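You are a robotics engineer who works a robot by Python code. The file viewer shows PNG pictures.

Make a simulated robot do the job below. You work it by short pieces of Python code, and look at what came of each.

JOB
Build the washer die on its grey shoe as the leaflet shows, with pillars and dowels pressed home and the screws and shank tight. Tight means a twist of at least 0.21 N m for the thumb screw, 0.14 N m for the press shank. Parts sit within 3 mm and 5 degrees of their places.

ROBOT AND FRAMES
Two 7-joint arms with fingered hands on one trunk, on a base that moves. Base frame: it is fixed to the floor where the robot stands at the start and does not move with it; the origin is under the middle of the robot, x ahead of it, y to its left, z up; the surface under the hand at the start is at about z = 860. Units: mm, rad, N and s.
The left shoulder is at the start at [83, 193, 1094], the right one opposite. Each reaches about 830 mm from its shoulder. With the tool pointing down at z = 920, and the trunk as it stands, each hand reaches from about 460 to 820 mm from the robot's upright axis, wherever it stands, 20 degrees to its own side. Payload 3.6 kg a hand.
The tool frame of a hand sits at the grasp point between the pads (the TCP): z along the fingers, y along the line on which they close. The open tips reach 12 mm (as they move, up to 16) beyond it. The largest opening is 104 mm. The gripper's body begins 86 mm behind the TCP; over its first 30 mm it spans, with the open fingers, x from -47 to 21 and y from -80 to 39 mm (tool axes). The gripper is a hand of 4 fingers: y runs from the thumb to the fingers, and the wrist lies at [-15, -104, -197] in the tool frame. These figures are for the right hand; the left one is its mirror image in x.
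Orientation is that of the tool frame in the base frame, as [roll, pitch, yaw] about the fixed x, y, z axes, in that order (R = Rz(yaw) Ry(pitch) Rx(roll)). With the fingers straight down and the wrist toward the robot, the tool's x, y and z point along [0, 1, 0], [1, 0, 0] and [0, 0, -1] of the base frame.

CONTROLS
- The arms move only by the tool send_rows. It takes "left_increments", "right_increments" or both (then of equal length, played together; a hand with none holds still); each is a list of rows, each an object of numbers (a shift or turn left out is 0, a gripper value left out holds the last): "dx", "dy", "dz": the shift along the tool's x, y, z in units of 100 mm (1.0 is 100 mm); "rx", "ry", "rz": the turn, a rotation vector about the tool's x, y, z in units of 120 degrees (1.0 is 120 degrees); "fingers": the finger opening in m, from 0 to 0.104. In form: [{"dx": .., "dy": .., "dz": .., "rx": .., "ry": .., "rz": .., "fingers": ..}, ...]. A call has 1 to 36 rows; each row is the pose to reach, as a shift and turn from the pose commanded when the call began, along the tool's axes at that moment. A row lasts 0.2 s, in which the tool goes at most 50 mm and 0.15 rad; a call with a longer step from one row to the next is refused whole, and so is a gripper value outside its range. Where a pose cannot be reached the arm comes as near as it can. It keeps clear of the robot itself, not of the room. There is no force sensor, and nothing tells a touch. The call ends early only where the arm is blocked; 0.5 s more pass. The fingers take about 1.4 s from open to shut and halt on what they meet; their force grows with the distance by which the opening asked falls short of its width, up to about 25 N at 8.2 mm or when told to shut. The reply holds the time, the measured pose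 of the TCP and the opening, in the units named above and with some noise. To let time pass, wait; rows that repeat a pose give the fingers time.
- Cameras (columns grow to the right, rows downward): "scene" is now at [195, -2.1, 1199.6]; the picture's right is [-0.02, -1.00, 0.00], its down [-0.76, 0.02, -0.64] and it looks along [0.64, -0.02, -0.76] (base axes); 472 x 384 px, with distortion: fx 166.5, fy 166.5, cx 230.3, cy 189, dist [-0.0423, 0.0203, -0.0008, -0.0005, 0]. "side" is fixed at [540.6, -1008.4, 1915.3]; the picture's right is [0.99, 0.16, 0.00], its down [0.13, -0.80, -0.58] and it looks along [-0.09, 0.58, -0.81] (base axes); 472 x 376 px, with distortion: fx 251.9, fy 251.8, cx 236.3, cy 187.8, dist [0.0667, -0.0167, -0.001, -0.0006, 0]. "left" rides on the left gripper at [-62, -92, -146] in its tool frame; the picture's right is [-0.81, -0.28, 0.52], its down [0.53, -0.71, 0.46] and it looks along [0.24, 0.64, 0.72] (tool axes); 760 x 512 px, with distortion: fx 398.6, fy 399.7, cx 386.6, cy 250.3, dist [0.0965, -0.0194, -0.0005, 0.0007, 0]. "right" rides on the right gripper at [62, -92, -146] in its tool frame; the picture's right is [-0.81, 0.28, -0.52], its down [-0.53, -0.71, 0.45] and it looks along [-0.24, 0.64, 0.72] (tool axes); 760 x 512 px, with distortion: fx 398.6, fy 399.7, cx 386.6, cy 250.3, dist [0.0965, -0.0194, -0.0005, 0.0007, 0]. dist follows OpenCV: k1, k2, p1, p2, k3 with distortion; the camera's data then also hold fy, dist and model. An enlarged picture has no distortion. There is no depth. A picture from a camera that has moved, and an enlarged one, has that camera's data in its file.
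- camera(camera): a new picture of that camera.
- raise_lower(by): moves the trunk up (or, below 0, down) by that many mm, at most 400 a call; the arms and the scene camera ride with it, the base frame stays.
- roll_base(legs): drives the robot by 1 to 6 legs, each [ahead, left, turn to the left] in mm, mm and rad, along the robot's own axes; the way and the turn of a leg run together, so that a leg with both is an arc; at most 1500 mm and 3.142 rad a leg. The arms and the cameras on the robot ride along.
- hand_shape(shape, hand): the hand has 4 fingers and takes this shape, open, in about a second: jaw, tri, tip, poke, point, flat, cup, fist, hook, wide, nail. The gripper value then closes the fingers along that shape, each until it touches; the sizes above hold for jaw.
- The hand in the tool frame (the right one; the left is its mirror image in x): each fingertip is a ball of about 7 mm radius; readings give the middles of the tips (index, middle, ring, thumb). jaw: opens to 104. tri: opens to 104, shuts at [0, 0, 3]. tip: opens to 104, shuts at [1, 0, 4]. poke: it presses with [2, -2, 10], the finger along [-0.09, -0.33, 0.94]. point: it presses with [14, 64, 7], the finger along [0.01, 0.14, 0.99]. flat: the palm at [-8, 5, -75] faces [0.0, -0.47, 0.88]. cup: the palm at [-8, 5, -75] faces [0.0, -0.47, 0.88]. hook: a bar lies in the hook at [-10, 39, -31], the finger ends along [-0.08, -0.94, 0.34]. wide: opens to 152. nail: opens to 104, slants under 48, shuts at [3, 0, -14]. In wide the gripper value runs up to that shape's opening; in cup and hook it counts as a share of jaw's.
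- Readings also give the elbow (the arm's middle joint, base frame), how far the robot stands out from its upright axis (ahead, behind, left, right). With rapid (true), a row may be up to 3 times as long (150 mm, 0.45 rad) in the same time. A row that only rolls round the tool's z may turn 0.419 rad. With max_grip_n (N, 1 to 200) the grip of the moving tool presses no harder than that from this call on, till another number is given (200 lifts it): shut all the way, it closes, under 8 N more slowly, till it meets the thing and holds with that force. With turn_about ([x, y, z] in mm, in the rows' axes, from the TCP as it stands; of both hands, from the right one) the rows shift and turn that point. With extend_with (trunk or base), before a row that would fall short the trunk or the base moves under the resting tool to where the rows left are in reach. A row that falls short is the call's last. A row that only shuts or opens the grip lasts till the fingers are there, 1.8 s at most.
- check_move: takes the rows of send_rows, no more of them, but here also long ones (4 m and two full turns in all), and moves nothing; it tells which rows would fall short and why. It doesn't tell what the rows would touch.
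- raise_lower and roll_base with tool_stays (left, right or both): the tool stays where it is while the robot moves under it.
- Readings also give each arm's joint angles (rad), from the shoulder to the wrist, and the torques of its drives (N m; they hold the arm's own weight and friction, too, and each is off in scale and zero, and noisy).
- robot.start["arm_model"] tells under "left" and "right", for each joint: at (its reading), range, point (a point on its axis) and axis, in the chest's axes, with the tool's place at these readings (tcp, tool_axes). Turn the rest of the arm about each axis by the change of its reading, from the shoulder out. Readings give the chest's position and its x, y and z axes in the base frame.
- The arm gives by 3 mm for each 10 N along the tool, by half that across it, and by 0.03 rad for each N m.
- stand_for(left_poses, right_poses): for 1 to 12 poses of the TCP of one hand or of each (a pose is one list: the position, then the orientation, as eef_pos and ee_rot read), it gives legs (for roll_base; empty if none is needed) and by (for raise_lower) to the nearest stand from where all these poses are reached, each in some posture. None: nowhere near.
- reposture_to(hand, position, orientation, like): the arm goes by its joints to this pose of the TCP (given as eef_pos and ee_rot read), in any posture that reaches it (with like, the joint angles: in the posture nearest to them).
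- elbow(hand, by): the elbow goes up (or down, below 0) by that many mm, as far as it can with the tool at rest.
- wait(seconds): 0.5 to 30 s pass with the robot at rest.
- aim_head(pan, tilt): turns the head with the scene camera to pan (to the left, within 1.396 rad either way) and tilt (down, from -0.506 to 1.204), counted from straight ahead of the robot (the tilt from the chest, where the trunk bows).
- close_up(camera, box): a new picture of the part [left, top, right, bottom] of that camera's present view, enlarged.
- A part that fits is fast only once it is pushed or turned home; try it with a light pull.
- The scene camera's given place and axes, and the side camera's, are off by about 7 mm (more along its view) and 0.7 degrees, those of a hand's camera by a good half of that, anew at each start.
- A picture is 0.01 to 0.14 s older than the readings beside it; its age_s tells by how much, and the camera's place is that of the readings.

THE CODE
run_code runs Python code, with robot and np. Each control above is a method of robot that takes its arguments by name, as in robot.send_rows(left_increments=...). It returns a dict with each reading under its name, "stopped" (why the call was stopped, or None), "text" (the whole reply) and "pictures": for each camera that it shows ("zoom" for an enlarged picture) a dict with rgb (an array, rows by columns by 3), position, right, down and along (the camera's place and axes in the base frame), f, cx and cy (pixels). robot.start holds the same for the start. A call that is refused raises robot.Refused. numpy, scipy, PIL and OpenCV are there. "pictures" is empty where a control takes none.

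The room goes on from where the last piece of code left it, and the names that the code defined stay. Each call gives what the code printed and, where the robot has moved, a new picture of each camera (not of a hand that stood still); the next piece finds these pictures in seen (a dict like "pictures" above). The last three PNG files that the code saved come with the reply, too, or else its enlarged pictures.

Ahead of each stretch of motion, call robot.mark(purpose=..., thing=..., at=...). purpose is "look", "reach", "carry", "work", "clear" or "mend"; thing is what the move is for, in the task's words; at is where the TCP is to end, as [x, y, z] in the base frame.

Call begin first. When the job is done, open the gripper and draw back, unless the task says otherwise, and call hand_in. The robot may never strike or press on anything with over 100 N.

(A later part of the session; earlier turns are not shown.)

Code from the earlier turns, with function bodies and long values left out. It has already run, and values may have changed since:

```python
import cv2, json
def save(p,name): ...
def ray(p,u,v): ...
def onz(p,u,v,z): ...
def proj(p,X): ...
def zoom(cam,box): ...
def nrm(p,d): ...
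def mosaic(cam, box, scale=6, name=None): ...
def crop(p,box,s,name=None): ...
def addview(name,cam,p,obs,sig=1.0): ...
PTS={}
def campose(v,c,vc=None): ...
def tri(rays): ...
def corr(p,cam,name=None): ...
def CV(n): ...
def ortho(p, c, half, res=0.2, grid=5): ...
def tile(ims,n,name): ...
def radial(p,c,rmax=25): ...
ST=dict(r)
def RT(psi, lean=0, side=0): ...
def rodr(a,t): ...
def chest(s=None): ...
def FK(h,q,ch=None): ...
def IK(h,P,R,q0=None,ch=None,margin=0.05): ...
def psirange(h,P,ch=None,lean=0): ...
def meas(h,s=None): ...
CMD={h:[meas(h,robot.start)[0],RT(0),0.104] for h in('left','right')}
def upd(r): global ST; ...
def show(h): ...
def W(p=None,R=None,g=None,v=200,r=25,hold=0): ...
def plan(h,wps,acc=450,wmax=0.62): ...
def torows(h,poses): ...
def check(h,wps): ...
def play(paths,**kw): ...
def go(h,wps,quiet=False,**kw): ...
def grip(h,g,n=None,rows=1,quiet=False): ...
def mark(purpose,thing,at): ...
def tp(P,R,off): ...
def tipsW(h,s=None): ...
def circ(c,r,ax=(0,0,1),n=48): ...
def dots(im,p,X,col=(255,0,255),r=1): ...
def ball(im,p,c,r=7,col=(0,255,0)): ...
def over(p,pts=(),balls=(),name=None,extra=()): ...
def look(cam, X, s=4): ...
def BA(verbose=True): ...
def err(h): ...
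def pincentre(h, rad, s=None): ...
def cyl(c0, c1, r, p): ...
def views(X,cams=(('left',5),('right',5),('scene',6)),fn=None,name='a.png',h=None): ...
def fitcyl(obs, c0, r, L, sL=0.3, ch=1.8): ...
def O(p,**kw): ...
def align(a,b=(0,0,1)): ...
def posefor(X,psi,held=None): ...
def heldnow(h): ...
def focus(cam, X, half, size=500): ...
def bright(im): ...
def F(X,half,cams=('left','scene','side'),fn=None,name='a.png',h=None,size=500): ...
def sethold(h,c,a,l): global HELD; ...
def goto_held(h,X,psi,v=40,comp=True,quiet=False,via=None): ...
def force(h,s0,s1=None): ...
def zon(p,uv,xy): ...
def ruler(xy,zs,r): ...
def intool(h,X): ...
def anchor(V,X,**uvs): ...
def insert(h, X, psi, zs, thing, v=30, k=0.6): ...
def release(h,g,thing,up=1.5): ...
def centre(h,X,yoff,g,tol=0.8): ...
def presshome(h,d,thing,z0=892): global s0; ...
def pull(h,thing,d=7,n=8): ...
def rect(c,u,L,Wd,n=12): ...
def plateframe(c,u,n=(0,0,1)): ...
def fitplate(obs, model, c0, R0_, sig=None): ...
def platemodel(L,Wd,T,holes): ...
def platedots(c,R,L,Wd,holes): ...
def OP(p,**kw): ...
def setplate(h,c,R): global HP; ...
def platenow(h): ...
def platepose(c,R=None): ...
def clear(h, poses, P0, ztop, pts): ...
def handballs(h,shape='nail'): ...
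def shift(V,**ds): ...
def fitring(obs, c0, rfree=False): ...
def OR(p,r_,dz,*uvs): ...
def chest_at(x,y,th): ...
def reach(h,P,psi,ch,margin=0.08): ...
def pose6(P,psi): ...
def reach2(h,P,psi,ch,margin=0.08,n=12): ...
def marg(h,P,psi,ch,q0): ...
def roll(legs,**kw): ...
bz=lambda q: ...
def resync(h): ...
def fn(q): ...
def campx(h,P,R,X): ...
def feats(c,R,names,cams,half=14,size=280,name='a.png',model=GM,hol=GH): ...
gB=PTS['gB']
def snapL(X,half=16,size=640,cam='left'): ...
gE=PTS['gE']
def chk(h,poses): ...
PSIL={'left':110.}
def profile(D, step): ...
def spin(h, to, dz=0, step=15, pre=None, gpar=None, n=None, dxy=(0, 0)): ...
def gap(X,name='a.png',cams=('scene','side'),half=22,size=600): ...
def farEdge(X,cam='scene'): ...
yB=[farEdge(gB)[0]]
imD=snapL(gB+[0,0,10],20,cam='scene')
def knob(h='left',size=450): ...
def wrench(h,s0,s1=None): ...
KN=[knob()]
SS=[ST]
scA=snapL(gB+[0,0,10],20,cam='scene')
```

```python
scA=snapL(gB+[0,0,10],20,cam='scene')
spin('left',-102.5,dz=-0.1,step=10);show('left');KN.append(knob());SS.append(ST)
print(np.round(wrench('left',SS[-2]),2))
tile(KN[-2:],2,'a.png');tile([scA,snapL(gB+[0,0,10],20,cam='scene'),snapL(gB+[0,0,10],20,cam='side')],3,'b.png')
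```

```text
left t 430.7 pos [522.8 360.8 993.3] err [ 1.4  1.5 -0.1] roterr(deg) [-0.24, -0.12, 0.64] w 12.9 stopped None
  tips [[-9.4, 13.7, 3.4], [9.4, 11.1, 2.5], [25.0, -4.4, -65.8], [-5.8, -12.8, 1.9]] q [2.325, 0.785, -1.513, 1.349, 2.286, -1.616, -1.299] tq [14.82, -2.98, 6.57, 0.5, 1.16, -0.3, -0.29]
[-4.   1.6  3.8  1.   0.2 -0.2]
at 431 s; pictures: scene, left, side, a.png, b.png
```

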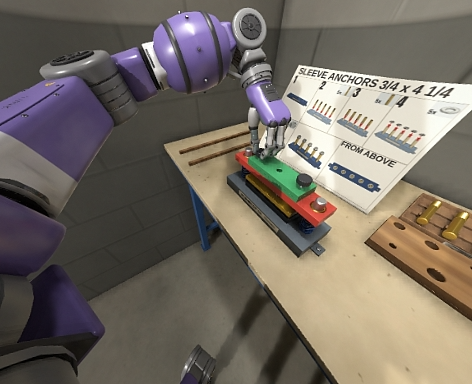

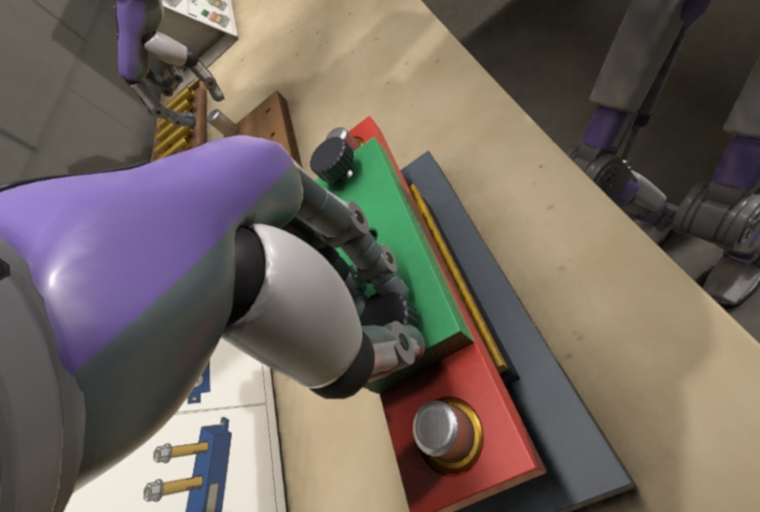

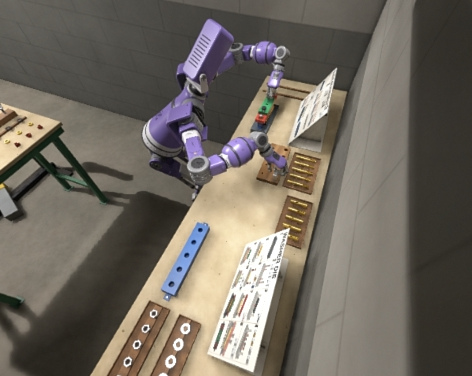

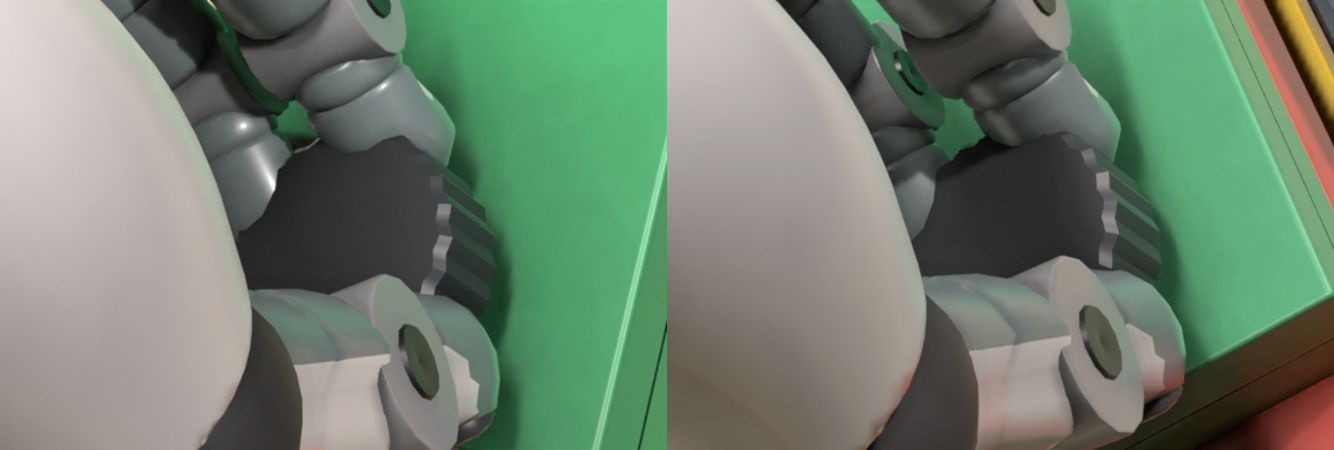

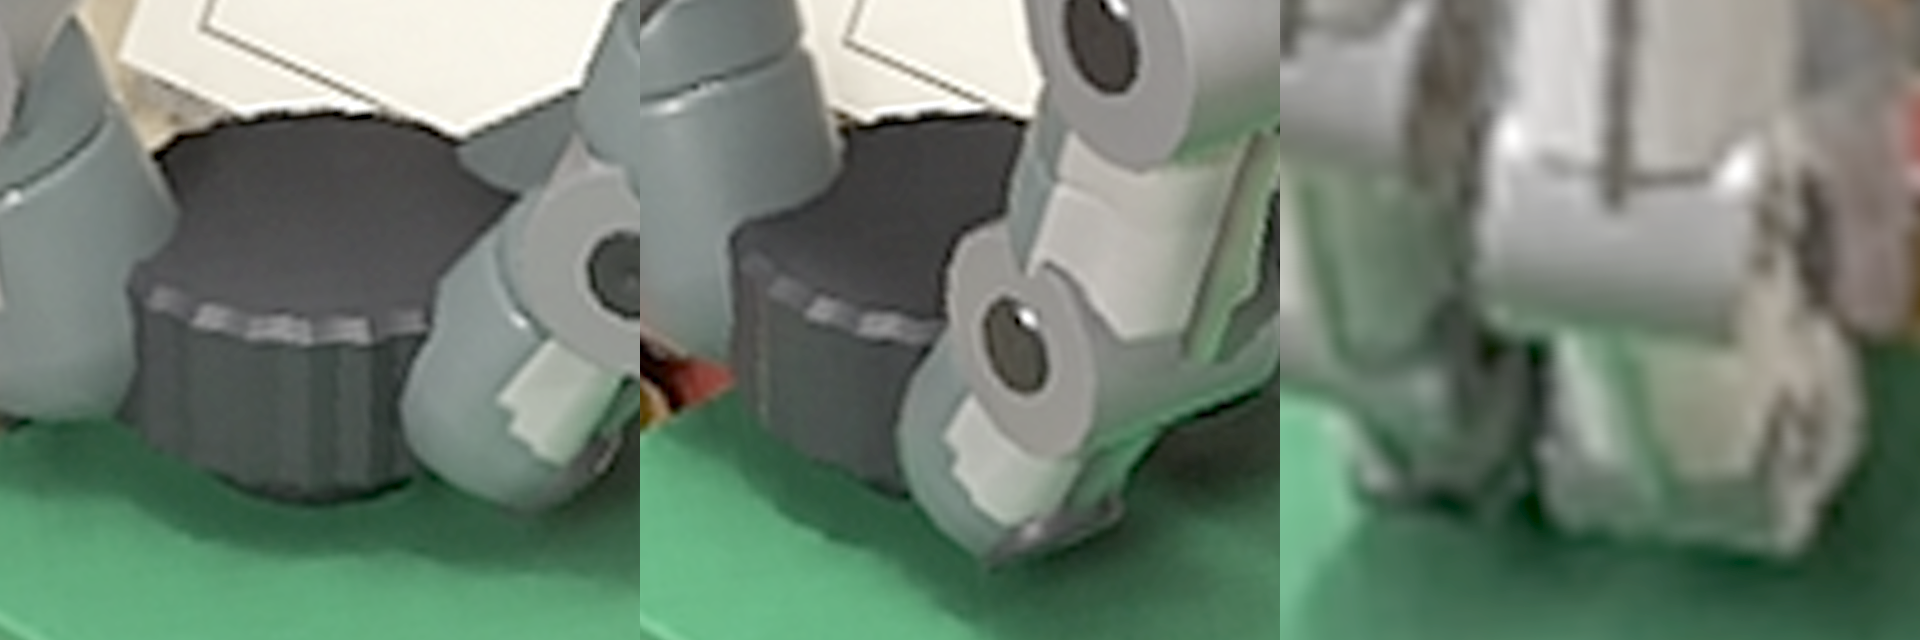

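```python
def knob(h='left',size=600):
    p=zoom(h,[350,280,450,347.4])
    return cv2.resize(bright(p['rgb']),(size*760//512,size))
k0=knob();scA=snapL(gB+[0,0,10],20,cam='scene')
spin('left',-110.5,step=6);show('left');k1=knob();SS.append(ST)
print(np.round(wrench('left',SS[-2]),2))
tile([k0,k1],2,'a.png');tile([scA,snapL(gB+[0,0,10],20,cam='scene')],2,'b.png')
```

```text
left t 431.6 pos [524.1 359.6 993.4] err [ 2.7  0.3 -0. ] roterr(deg) [-0.17, 0.12, 1.02] w 12.9 stopped None
  tips [[-9.1, 14.1, 3.6], [9.4, 11.1, 2.5], [25.0, -4.4, -65.8], [-2.8, -13.8, 1.8]] q [2.313, 0.735, -1.497, 1.281, 2.29, -1.712, -1.414] tq [14.18, -2.14, 6.1, 0.91, 1.34, -0.56, -0.25]
[-5.   0.4 -1.8 -0.3 -0.6  0.3]
at 432 s; pictures: scene, left, side, a.png, b.png
```

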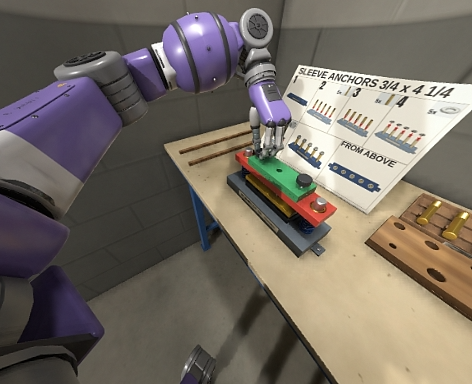

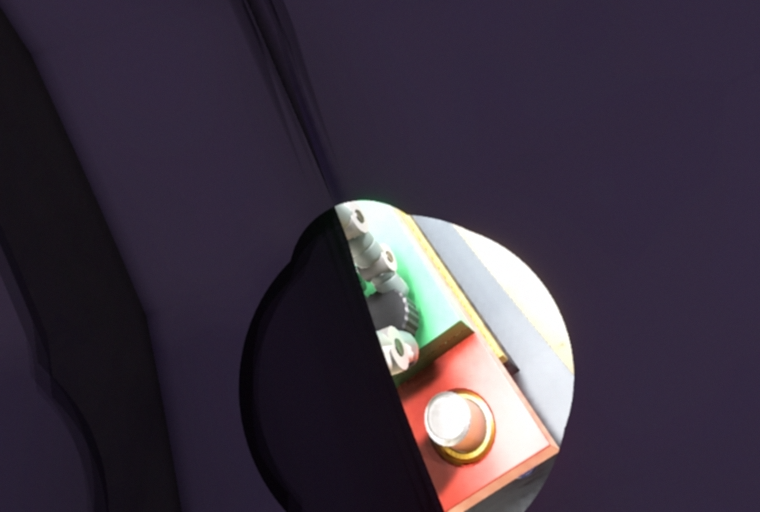

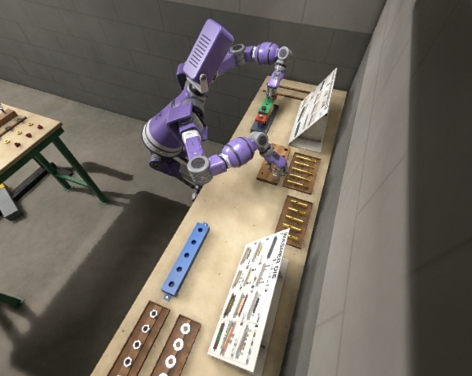

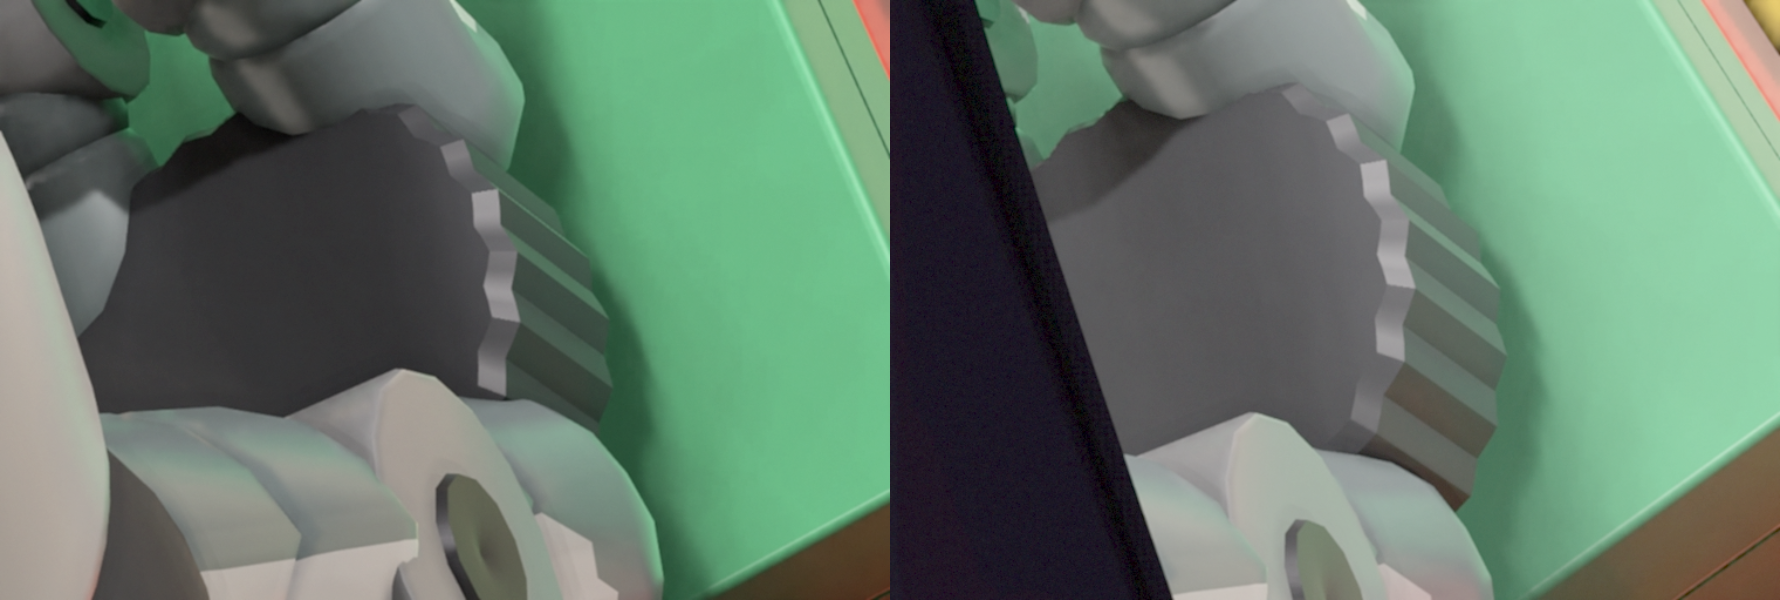

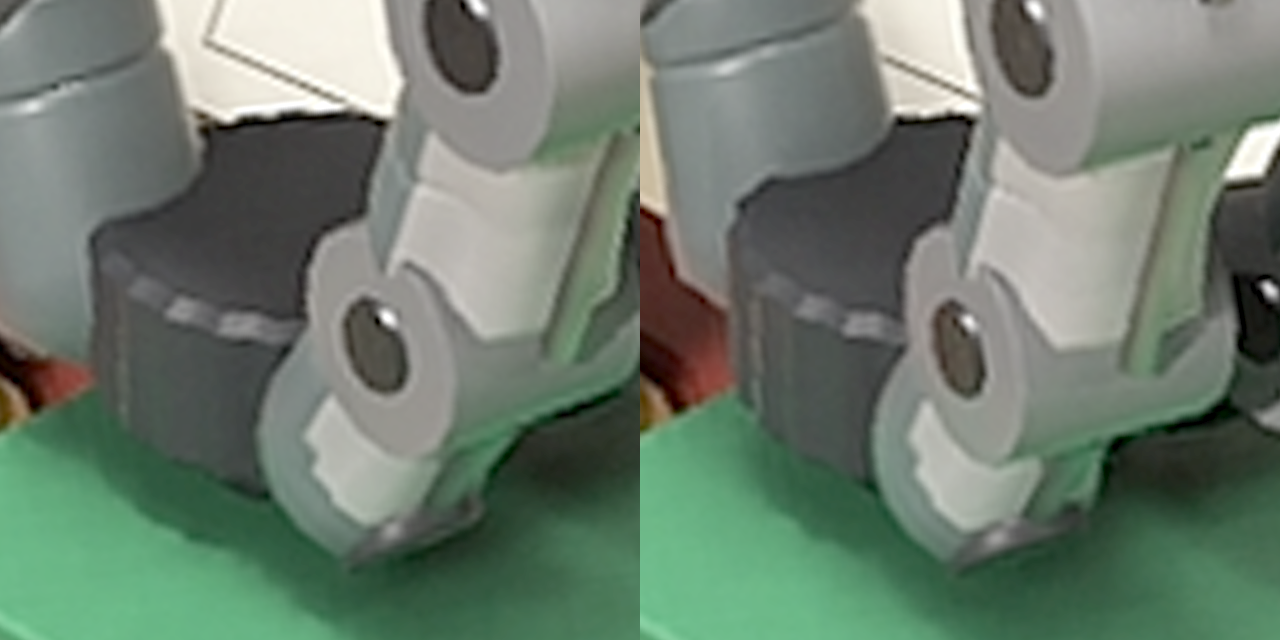

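```python
Pw=meas('left')[0]+meas('left')[1]@np.array([-40,-98,-170.])
q=F(Pw,130,('side','scene'),name='b.png',size=700)
def yawfk(h,s):
    R=FK(h,s[h+'_joint angles'],chest(s))[1];return np.degrees(np.arctan2(R[1,1],R[0,1]))
def yawm(h,s):
    R=meas(h,s)[1];return np.degrees(np.arctan2(R[1,1],R[0,1]))
sL=ST;scA=snapL(gB+[0,0,10],20,cam='scene')
mark('clear','thumb screw',CMD['left'][0])
grip('left',0.042)
print('yaw fk',yawfk('left',sL),yawfk('left',ST),'meas',yawm('left',sL),yawm('left',ST))
print('wrench',np.round(wrench('left',ST,sL),2).tolist())
print(np.array(sL['left_joint angles'])-np.array(ST['left_joint angles']))
tile([scA,snapL(gB+[0,0,10],20,cam='scene')],2,'a.png')
```

```text
left t 433.1 pos [523.  358.7 992.7] err [ 1.6 -0.6 -0.7] roterr(deg) [0.02, -0.01, 0.16] w 42.8 stopped None
  tips [[-8.7, 28.8, 3.4], [9.7, 27.9, 3.6], [24.9, -7.3, -56.5], [-0.8, -28.9, 2.5]] q [2.313, 0.731, -1.496, 1.279, 2.29, -1.719, -1.422] tq [16.01, -1.18, 6.31, 0.15, 0.63, 0.04, -0.07]
yaw fk -109.46382831968147 -110.19197182452844 meas -109.48035918970874 -110.34000172714423
wrench [-0.22, -1.01, -2.02, -0.63, 0.61, -0.63]
[ 0.  0. -0.  0.  0.  0.  0.]
at 433 s; pictures: scene, left, side, b.png, a.png
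```

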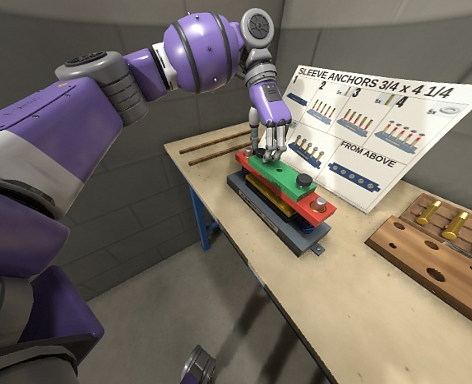

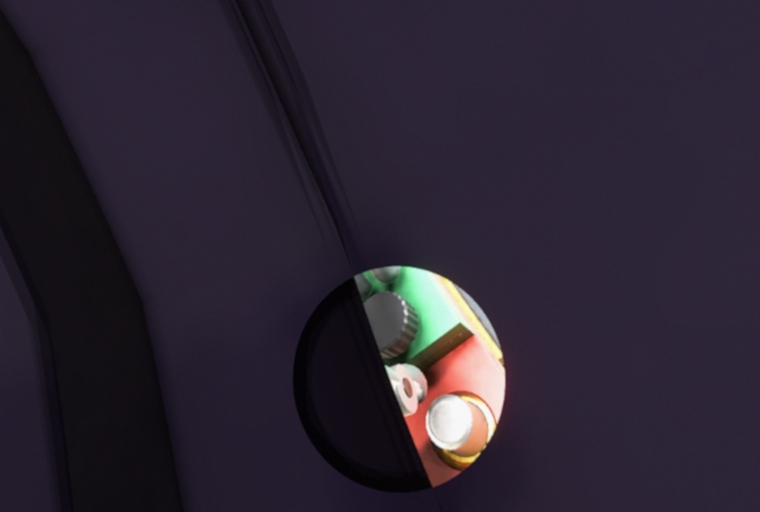

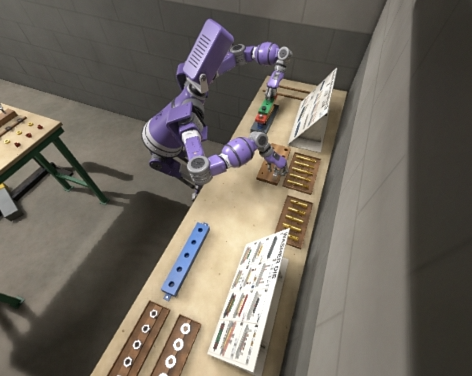

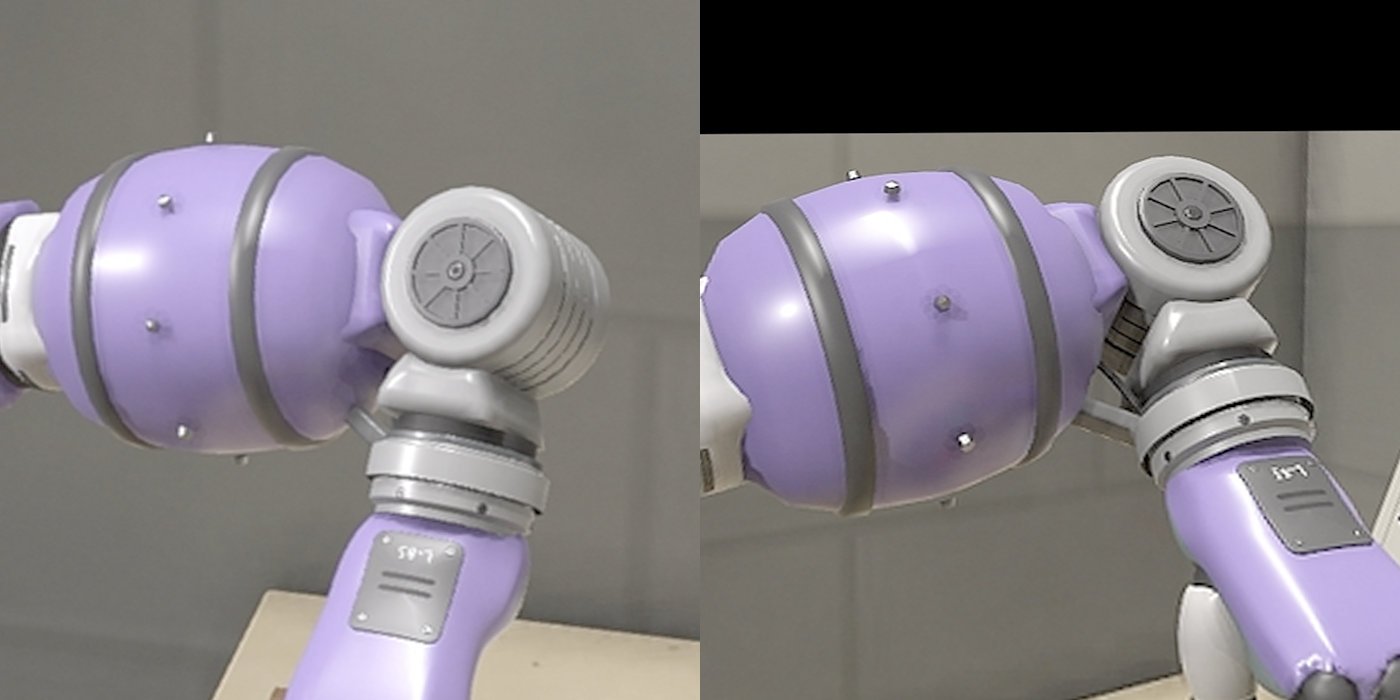

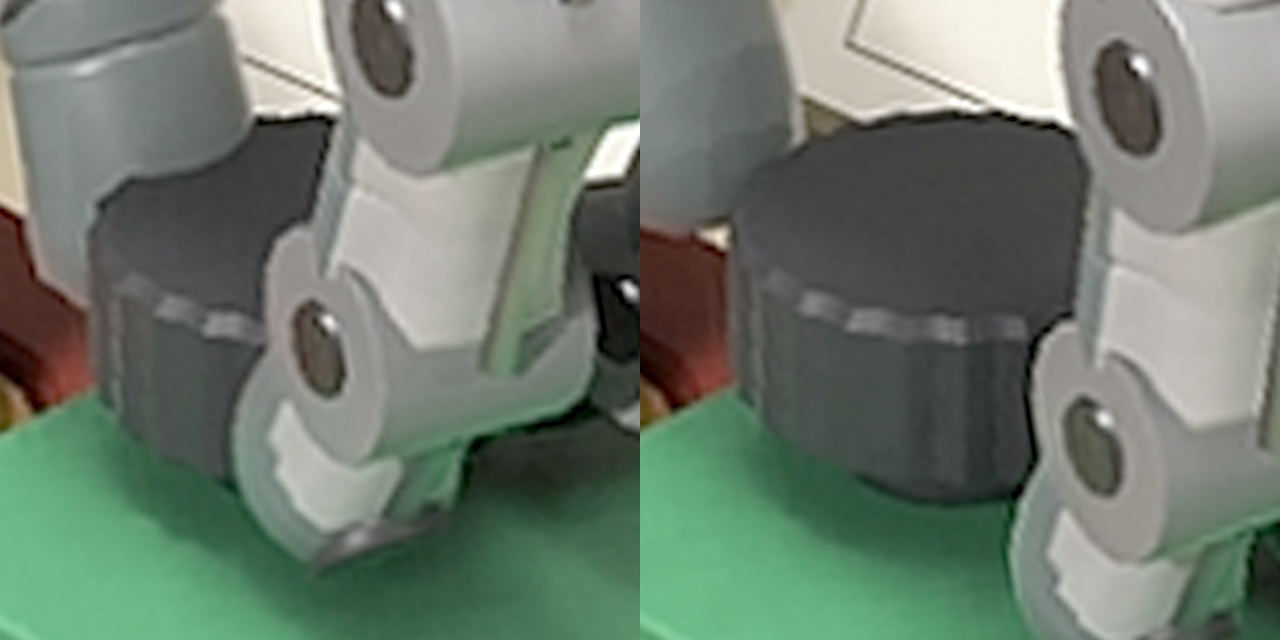

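```python
T=[]
for i in range(6):
    r=robot.camera(camera='side');T.append(r.get('left_joint torques'))
print(T)
print([k for k in r.keys()])
P,R,J,pts=FK('left',ST['left_joint angles'],chest(ST))
np.set_printoptions(precision=3,suppress=True)
print('J in tool axes (rows Fx Fy Fz [m], Mx My Mz)');print(np.vstack([R.T@J[:3]/1000,R.T@J[3:]]))
np.set_printoptions(precision=1,suppress=True)
```

```text
[None, None, None, None, None, None]
['stopped', 'text', 'taken', 'pictures']
J in tool axes (rows Fx Fy Fz [m], Mx My Mz)
[[ 0.081 -0.193  0.113 -0.09  -0.027  0.218 -0.035]
 [-0.046 -0.369  0.074  0.233  0.19   0.038  0.012]
 [-0.436 -0.004 -0.306  0.033 -0.103 -0.004 -0.009]
 [ 0.506 -0.137 -0.296  0.207 -0.978 -0.148  0.   ]
 [ 0.863  0.083  0.948 -0.059 -0.028  0.79  -0.602]
 [ 0.002 -0.987  0.121  0.976  0.206 -0.595 -0.799]]
at 433 s; pictures: none, as the robot has not moved
```

```python
def twist(h,sl,sr):
    P,R,J,pts=FK(h,sl[h+'_joint angles'],chest(sl));A=np.vstack([R.T@J[:3]/1000,R.T@J[3:]]).T
    dt=np.array(sl[h+'_joint torques'])-np.array(sr[h+'_joint torques'])
    sg=np.array([0.8,0.8,0.5,0.5,0.18,0.18,0.06]);pr=np.array([6,6,8,0.2,0.1,1.0])
    C=np.linalg.inv(A.T@(A/sg[:,None]**2)+np.diag(1/pr**2));x=C@A.T@(dt/sg**2)
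    print('F',np.round(x[:3],1).tolist(),'M',np.round(x[3:],2).tolist(),'twist %.2f +- %.2f'%(x[5],np.sqrt(C[5,5])),'spring-back %.2f deg'%(yawfk(h,sl)-yawfk(h,sr)),'dq7',round(sl[h+'_joint angles'][6]-sr[h+'_joint angles'][6],4))
    return x[5]
twist('left',sL,ST)
# distance of the hand camera from the forearm's axis along a stroke
q=np.array(ST['left_joint angles'])
for nm,Xs in(('E',gE),('M',PTS['gC'])):
    q=np.array(ST['left_joint angles'])
    for a in list(range(-100,131,20))+list(range(120,-131,-10)):
        Pq=np.array([Xs[0],Xs[1],997. if nm=='E' else 1015]);q,ok=IK('left',Pq,RT(a),q,None,0.03);P_,R_,J_,pts=FK('left',q)
        cam=P_+R_@np.array([-62,-92,-146.]);a5=J_[3:,4];v=cam-pts[5];al=v@a5
        if a<=-70 or a>=110: print(nm,a,ok,np.round(q[4:],2).tolist(),'radial',round(np.linalg.norm(v-al*a5)),'axial',round(al))
P_,R_,J_,pts=FK('left',sL['left_joint angles']);cam=P_+R_@np.array([-62,-92,-146.]);a5=J_[3:,4];v=cam-pts[5];al=v@a5;print('now',np.linalg.norm(v-al*a5),al)
P_,R_,J_,pts=FK('left',SS[-2]['left_joint angles']);cam=P_+R_@np.array([-62,-92,-146.]);a5=J_[3:,4];v=cam-pts[5];al=v@a5;print('-102',np.linalg.norm(v-al*a5),al)
```

```text
F [-2.2, 2.8, 1.5] M [-0.13, -0.0, 0.35] twist 0.35 +- 0.09 spring-back 0.73 deg dq7 0.008
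E -100 True [2.26, -1.36, -0.96] radial 68 axial 64
E -80 True [2.14, -1.15, -0.59] radial 86 axial 36
E 120 True [2.25, -1.86, 2.97] radial 92 axial -18
E 120 True [2.25, -1.86, 2.97] radial 92 axial -18
E 110 True [2.16, -1.83, 2.86] radial 89 axial -27
E -70 True [2.13, -1.0, -0.42] radial 92 axial 16
E -80 True [2.22, -1.09, -0.64] radial 87 axial 33
E -90 True [2.29, -1.2, -0.84] radial 80 axial 48
E -100 True [2.34, -1.31, -1.01] radial 70 axial 61
E -110 True [2.37, -1.43, -1.17] radial 60 axial 71
E -120 True [2.39, -1.54, -1.33] radial 51 axial 78
E -130 True [2.4, -1.66, -1.47] radial 43 axial 83
M -100 True [2.3, -1.51, -1.09] radial 55 axial 75
M -80 True [2.2, -1.3, -0.75] radial 77 axial 52
M 120 True [2.08, -1.98, 2.9] radial 92 axial -16
M 120 True [2.08, -1.98, 2.9] radial 92 axial -16
M 110 True [2.0, -1.94, 2.78] radial 90 axial -26
M -70 True [2.18, -1.16, -0.59] radial 86 axial 35
M -80 True [2.26, -1.25, -0.79] radial 78 axial 51
M -90 True [2.32, -1.36, -0.97] radial 69 axial 63
M -100 True [2.36, -1.47, -1.13] radial 58 axial 73
M -110 True [2.38, -1.59, -1.29] radial 47 axial 81
M -120 True [2.39, -1.7, -1.43] radial 39 axial 85
M -130 True [2.39, -1.81, -1.58] radial 36 axial 86
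now 37.76239121611546 85.39276355147857
-102 44.78542105649416 81.93260050410194
at 433 s; pictures: none, as the robot has not moved
```

```python
def spinpath(h,to,wps,step=20,g=None,dry=False):
    # position follows the planned waypoints while the tool rolls to heading 'to'
    P0,R0_,g0=CMD[h];D=to-PSIL[h];A=profile(D,step);ps=[P0]+[p[0] for p in plan(h,wps)]
    n=max(len(A),len(ps)-1)
    A=np.interp(np.arange(1,n+1)/n,np.arange(len(A)+1)/len(A),np.r_[0,A]);ps=np.array(ps)
    Pn=np.array([np.interp(np.arange(1,n+1)/n,np.arange(len(ps))/(len(ps)-1),ps[:,k]) for k in range(3)]).T
    rows=[]
    for a,p_ in zip(A,Pn):
        d_=R0_.T@(p_-P0)/100;row=dict(dx=float(d_[0]),dy=float(d_[1]),dz=float(d_[2]),rz=float(-a/120))
        if g is not None: row['fingers']=g
        rows.append(row)
    if dry: print(n,'rows',robot.check_move(**{h+'_increments':rows})['text'][:300]);return
    r=upd(robot.send_rows(**{h+'_increments':rows}));CMD[h]=[Pn[-1],RT(to),g if g is not None else g0];PSIL[h]=to
    if r['stopped']: print('STOPPED',r['stopped'],r['text'][:500])
    show(h)
P0=CMD['left'][0].copy();tE=np.array([gE[0]-0.3,gE[1]+0.3,998.3])
wl=[W(P0+[0,0,36],v=110,r=16),W([tE[0],tE[1],1031],v=150,r=14),W(tE,v=70)]
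spinpath('left',118,wl,dry=True)
mark('reach','thumb screw',tE)
spinpath('left',118,wl)
yE=[farEdge(gE)[0]];print(yE)
q=F(gE+[0,0,15],35,('left','scene','side'),name='a.png',size=600,h='left',fn=lambda q:[circ(gE+[0,0,20.4],14)])
tile([snapL(gB+[0,0,10],20,cam='scene'),snapL(gB+[0,0,10],20,cam='left'),snapL(gE+[0,0,10],20,cam='scene')],3,'b.png')
```

```text
14 rows every row is in reach
left fingertips at the last pose, as now bent (base frame): [[490.0, 267.0, 994.0], [474.0, 259.0, 994.0], [477.0, 220.0, 1054.0], [510.0, 213.0, 996.0]]
Traceback (most recent call last):
  File "code187", line 20, in <module>
    spinpath('left',118,wl)
    ~~~~~~~~^^^^^^^^^^^^^^^
  File "code187", line 13, in spinpath
    r=upd(robot.send_rows(**{h+'_increments':rows}));CMD[h]=[Pn[-1],RT(to),g if g is not None else g0];PSIL[h]=to
          ~~~~~~~~~~~~~~~^^^^^^^^^^^^^^^^^^^^^^^^^^
Refused: row 2 steps farther than a row can; nothing moved
at 433 s; pictures: scene, side
```

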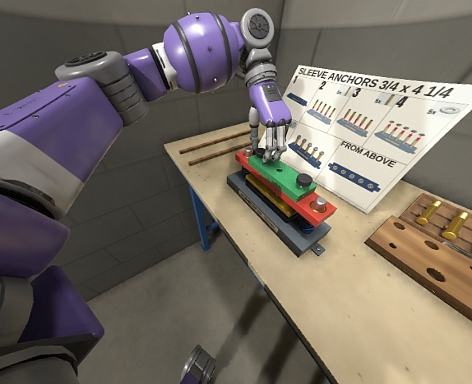

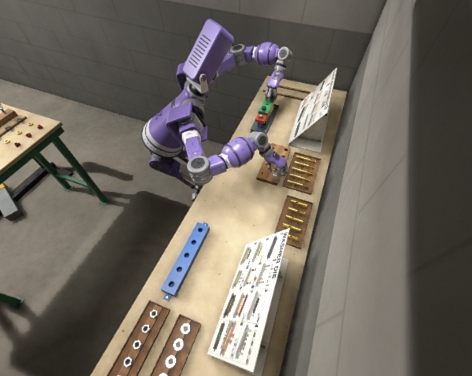

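```python
spinpath('left',118,wl,step=8.3)
yE=[farEdge(gE)[0]];print(yE)
q=F(gE+[0,0,15],35,('left','scene','side'),name='a.png',size=600,h='left',fn=lambda q:[circ(gE+[0,0,20.4],14)])
tile([snapL(gB+[0,0,10],20,cam='scene'),snapL(gB+[0,0,10],20,cam='left'),snapL(gE+[0,0,10],20,cam='scene')],3,'b.png')
```

```text
left t 439.5 pos [ 495.7  238.2 1000.4] err [ 1.3 -0.3  2.1] roterr(deg) [-0.02, 0.12, 0.45] w 42.8 stopped None
  tips [[-8.7, 28.8, 3.4], [9.7, 27.9, 3.6], [24.9, -7.3, -56.5], [-0.8, -28.9, 2.5]] q [2.752, 0.103, -2.046, 1.471, 2.154, -1.943, 3.011] tq [14.23, 1.92, 4.24, -2.79, -0.17, -0.54, -0.1]
[53.5978044872462]
at 440 s; pictures: scene, left, side, a.png, b.png
```

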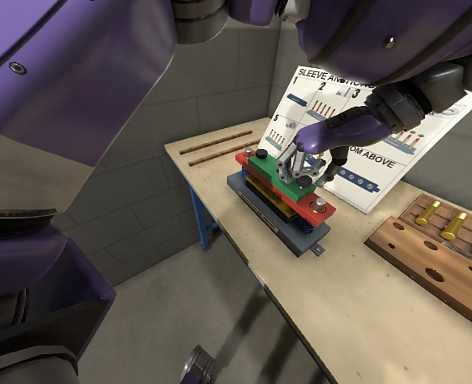

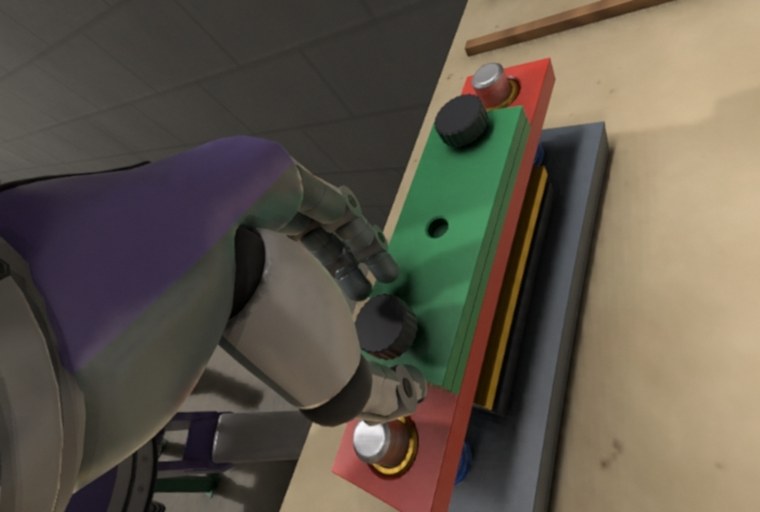

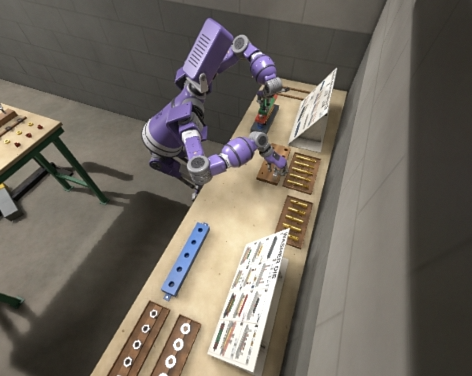

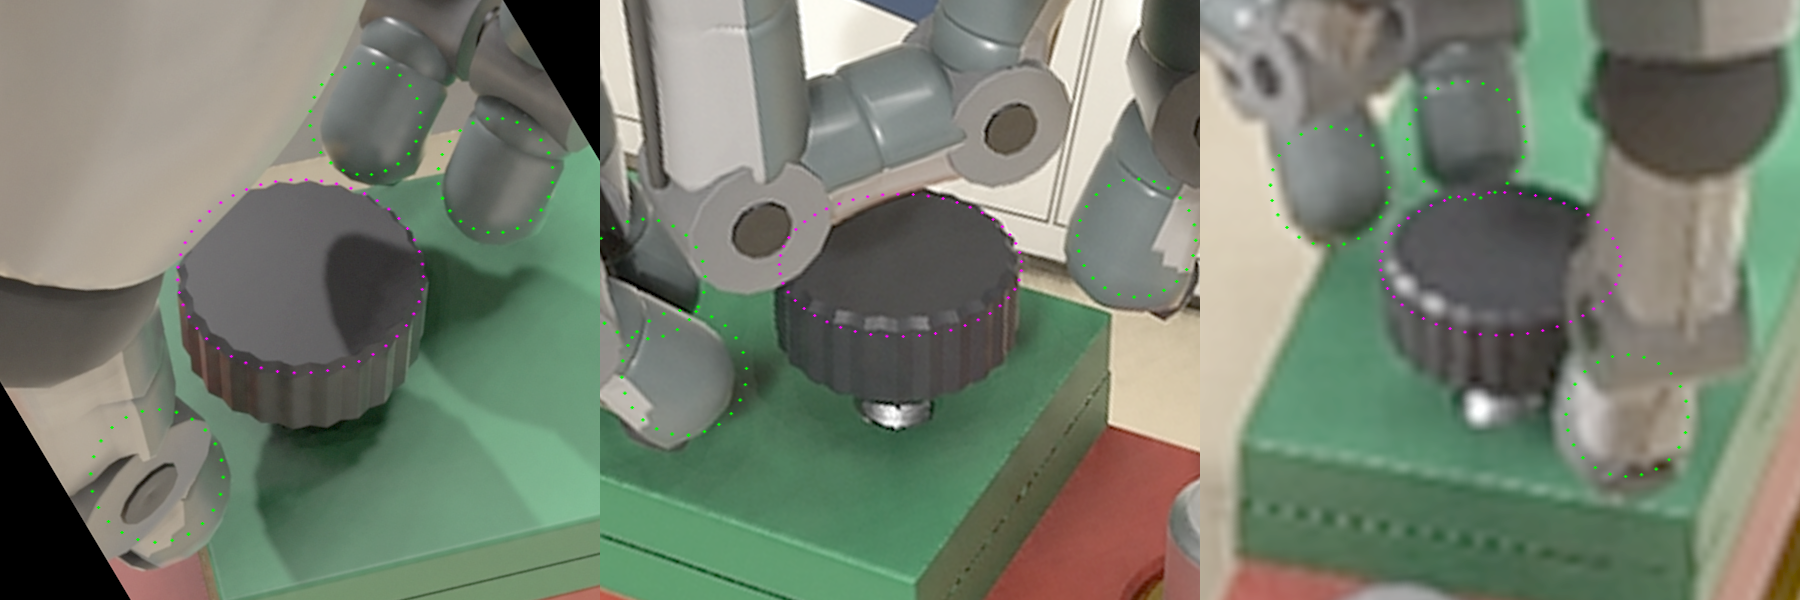

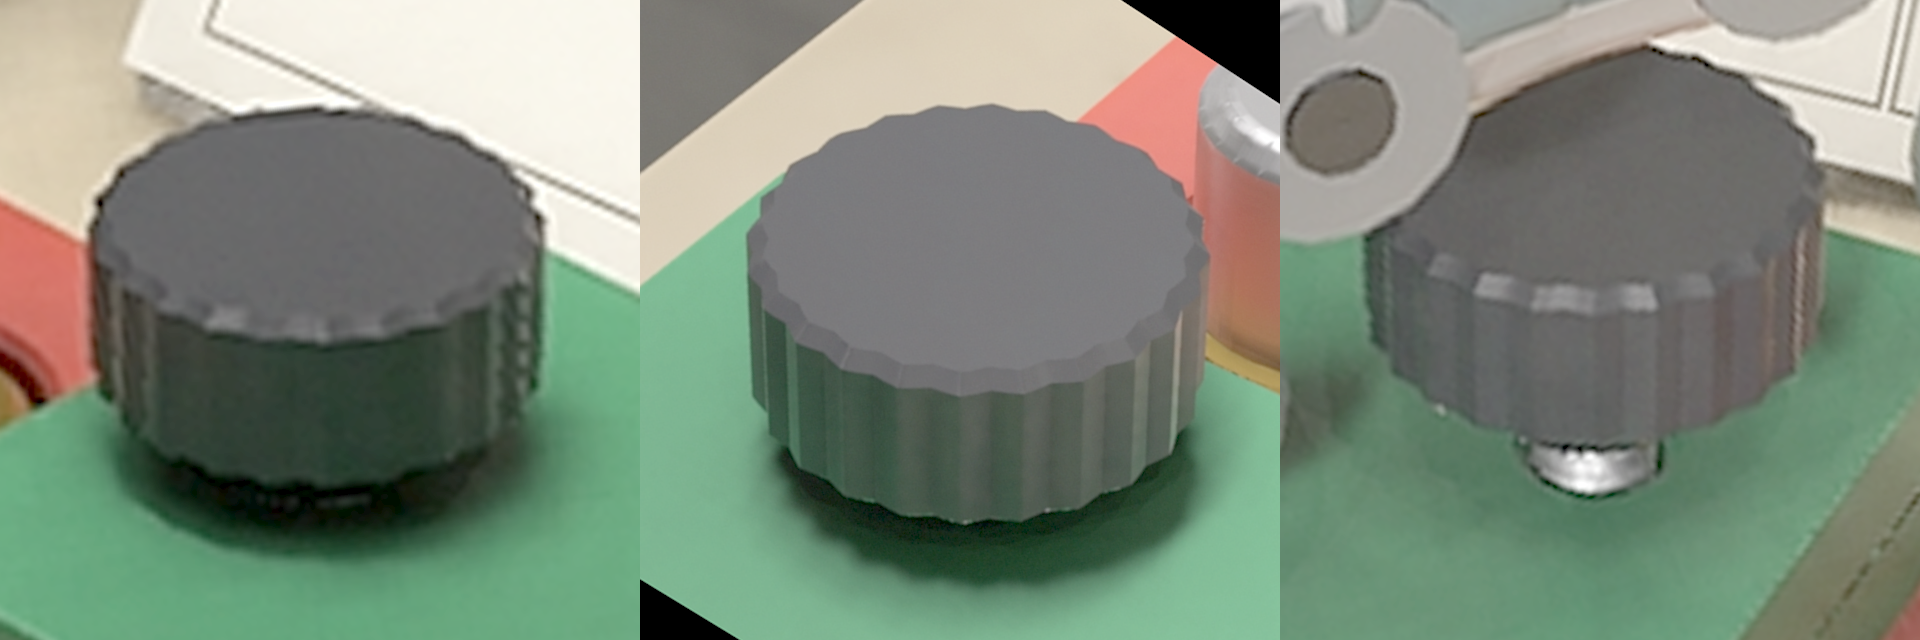

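```python
def band(X,y0,cam='scene'):
    q=focus(cam,X+[0,0,10],20,640);g=cv2.GaussianBlur(q['rgb'].astype(np.float32).mean(2),(0,0),1.5)
    col=g[:,255:375].mean(1);a=int(y0-25);seg=col[a:a+60];k=int(np.argmax(seg));w=np.maximum(0,seg-(seg.max()+np.median(seg))/2)
    return float(a+(np.arange(60)*w).sum()/w.sum())
yE=[band(gE,298)];print(yE)
for i in range(3):
    mark('work','thumb screw',[gE[0],gE[1],CMD['left'][0][2]-0.7])
    spin('left',-88,dz=-0.7,pre=0.010,n=10);show('left')
    mark('reach','thumb screw',CMD['left'][0])
    spin('left',113,pre=0.042,step=21);show('left')
    yE.append(band(gE,yE[-1]+8));print(np.round(yE,1))
    if yE[-1]-yE[-2]<3: break
tile([snapL(gE+[0,0,10],20,cam=c) for c in('scene','side','left')],3,'a.png')
```

```text
[297.8317470474373]
left t 444.0 pos [495.6 237.5 998.4] err [ 1.2 -1.   0.8] roterr(deg) [-0.31, -0.41, 0.23] w 20.5 stopped None
  tips [[-8.9, 15.8, 4.1], [8.5, 17.1, 3.3], [25.8, -3.9, -65.7], [0.1, -18.7, 3.2]] q [2.299, 0.75, -1.435, 1.747, 2.133, -1.274, -0.71] tq [14.28, 0.05, 6.59, -1.86, -0.29, 0.51, -0.15]
left t 448.1 pos [496.9 237.9 997.5] err [ 2.5 -0.6 -0.1] roterr(deg) [0.06, 0.09, 0.24] w 42.0 stopped None
  tips [[-8.8, 28.5, 4.1], [8.7, 28.1, 4.4], [25.0, -6.7, -55.0], [-0.2, -29.2, 2.6]] q [2.726, 0.127, -1.986, 1.511, 2.077, -1.965, 2.974] tq [14.7, 2.15, 4.82, -2.78, -0.33, -0.62, -0.17]
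[297.8 308.8]
left t 452.3 pos [494.8 238.7 996.6] err [ 0.4  0.2 -0.3] roterr(deg) [-0.02, -0.06, 0.29] w 21.3 stopped None
  tips [[-9.6, 17.3, 3.9], [9.6, 17.6, 4.6], [24.6, -4.0, -66.5], [0.2, -19.4, 2.8]] q [2.313, 0.749, -1.45, 1.745, 2.14, -1.272, -0.71] tq [14.44, -0.11, 7.12, -1.64, 0.1, 0.47, -0.19]
left t 456.1 pos [494.3 239.5 998. ] err [-0.1  1.   1.1] roterr(deg) [0.15, -0.12, 0.24] w 43.5 stopped None
  tips [[-8.9, 26.8, 4.3], [8.7, 28.1, 3.6], [24.1, -7.2, -54.7], [0.5, -29.0, 2.5]] q [2.74, 0.124, -2.0, 1.517, 2.086, -1.951, 2.971] tq [13.8, 1.93, 4.87, -3.08, -0.25, -0.73, -0.08]
[297.8 308.8 315.7]
left t 460.5 pos [494.4 237.  995.2] err [-0.  -1.5 -1. ] roterr(deg) [0.03, 0.0, 0.18] w 21.1 stopped None
  tips [[-9.0, 16.4, 3.9], [7.9, 16.9, 3.9], [24.9, -4.0, -65.2], [-0.1, -18.4, 3.2]] q [2.313, 0.745, -1.456, 1.742, 2.142, -1.271, -0.714] tq [13.66, 0.35, 7.27, -1.29, -0.23, 0.67, -0.19]
left t 464.6 pos [495.7 237.7 996.7] err [ 1.3 -0.8  0.5] roterr(deg) [0.14, 0.19, 0.47] w 42.0 stopped None
  tips [[-8.7, 28.6, 4.8], [7.9, 28.3, 3.5], [24.8, -6.9, -55.2], [-0.3, -28.6, 2.0]] q [2.744, 0.115, -2.014, 1.511, 2.096, -1.946, 2.967] tq [13.72, 1.58, 4.94, -2.79, -0.34, -0.61, -0.02]
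[297.8 308.8 315.7 324.9]
at 465 s; pictures: scene, left, side, a.png
```

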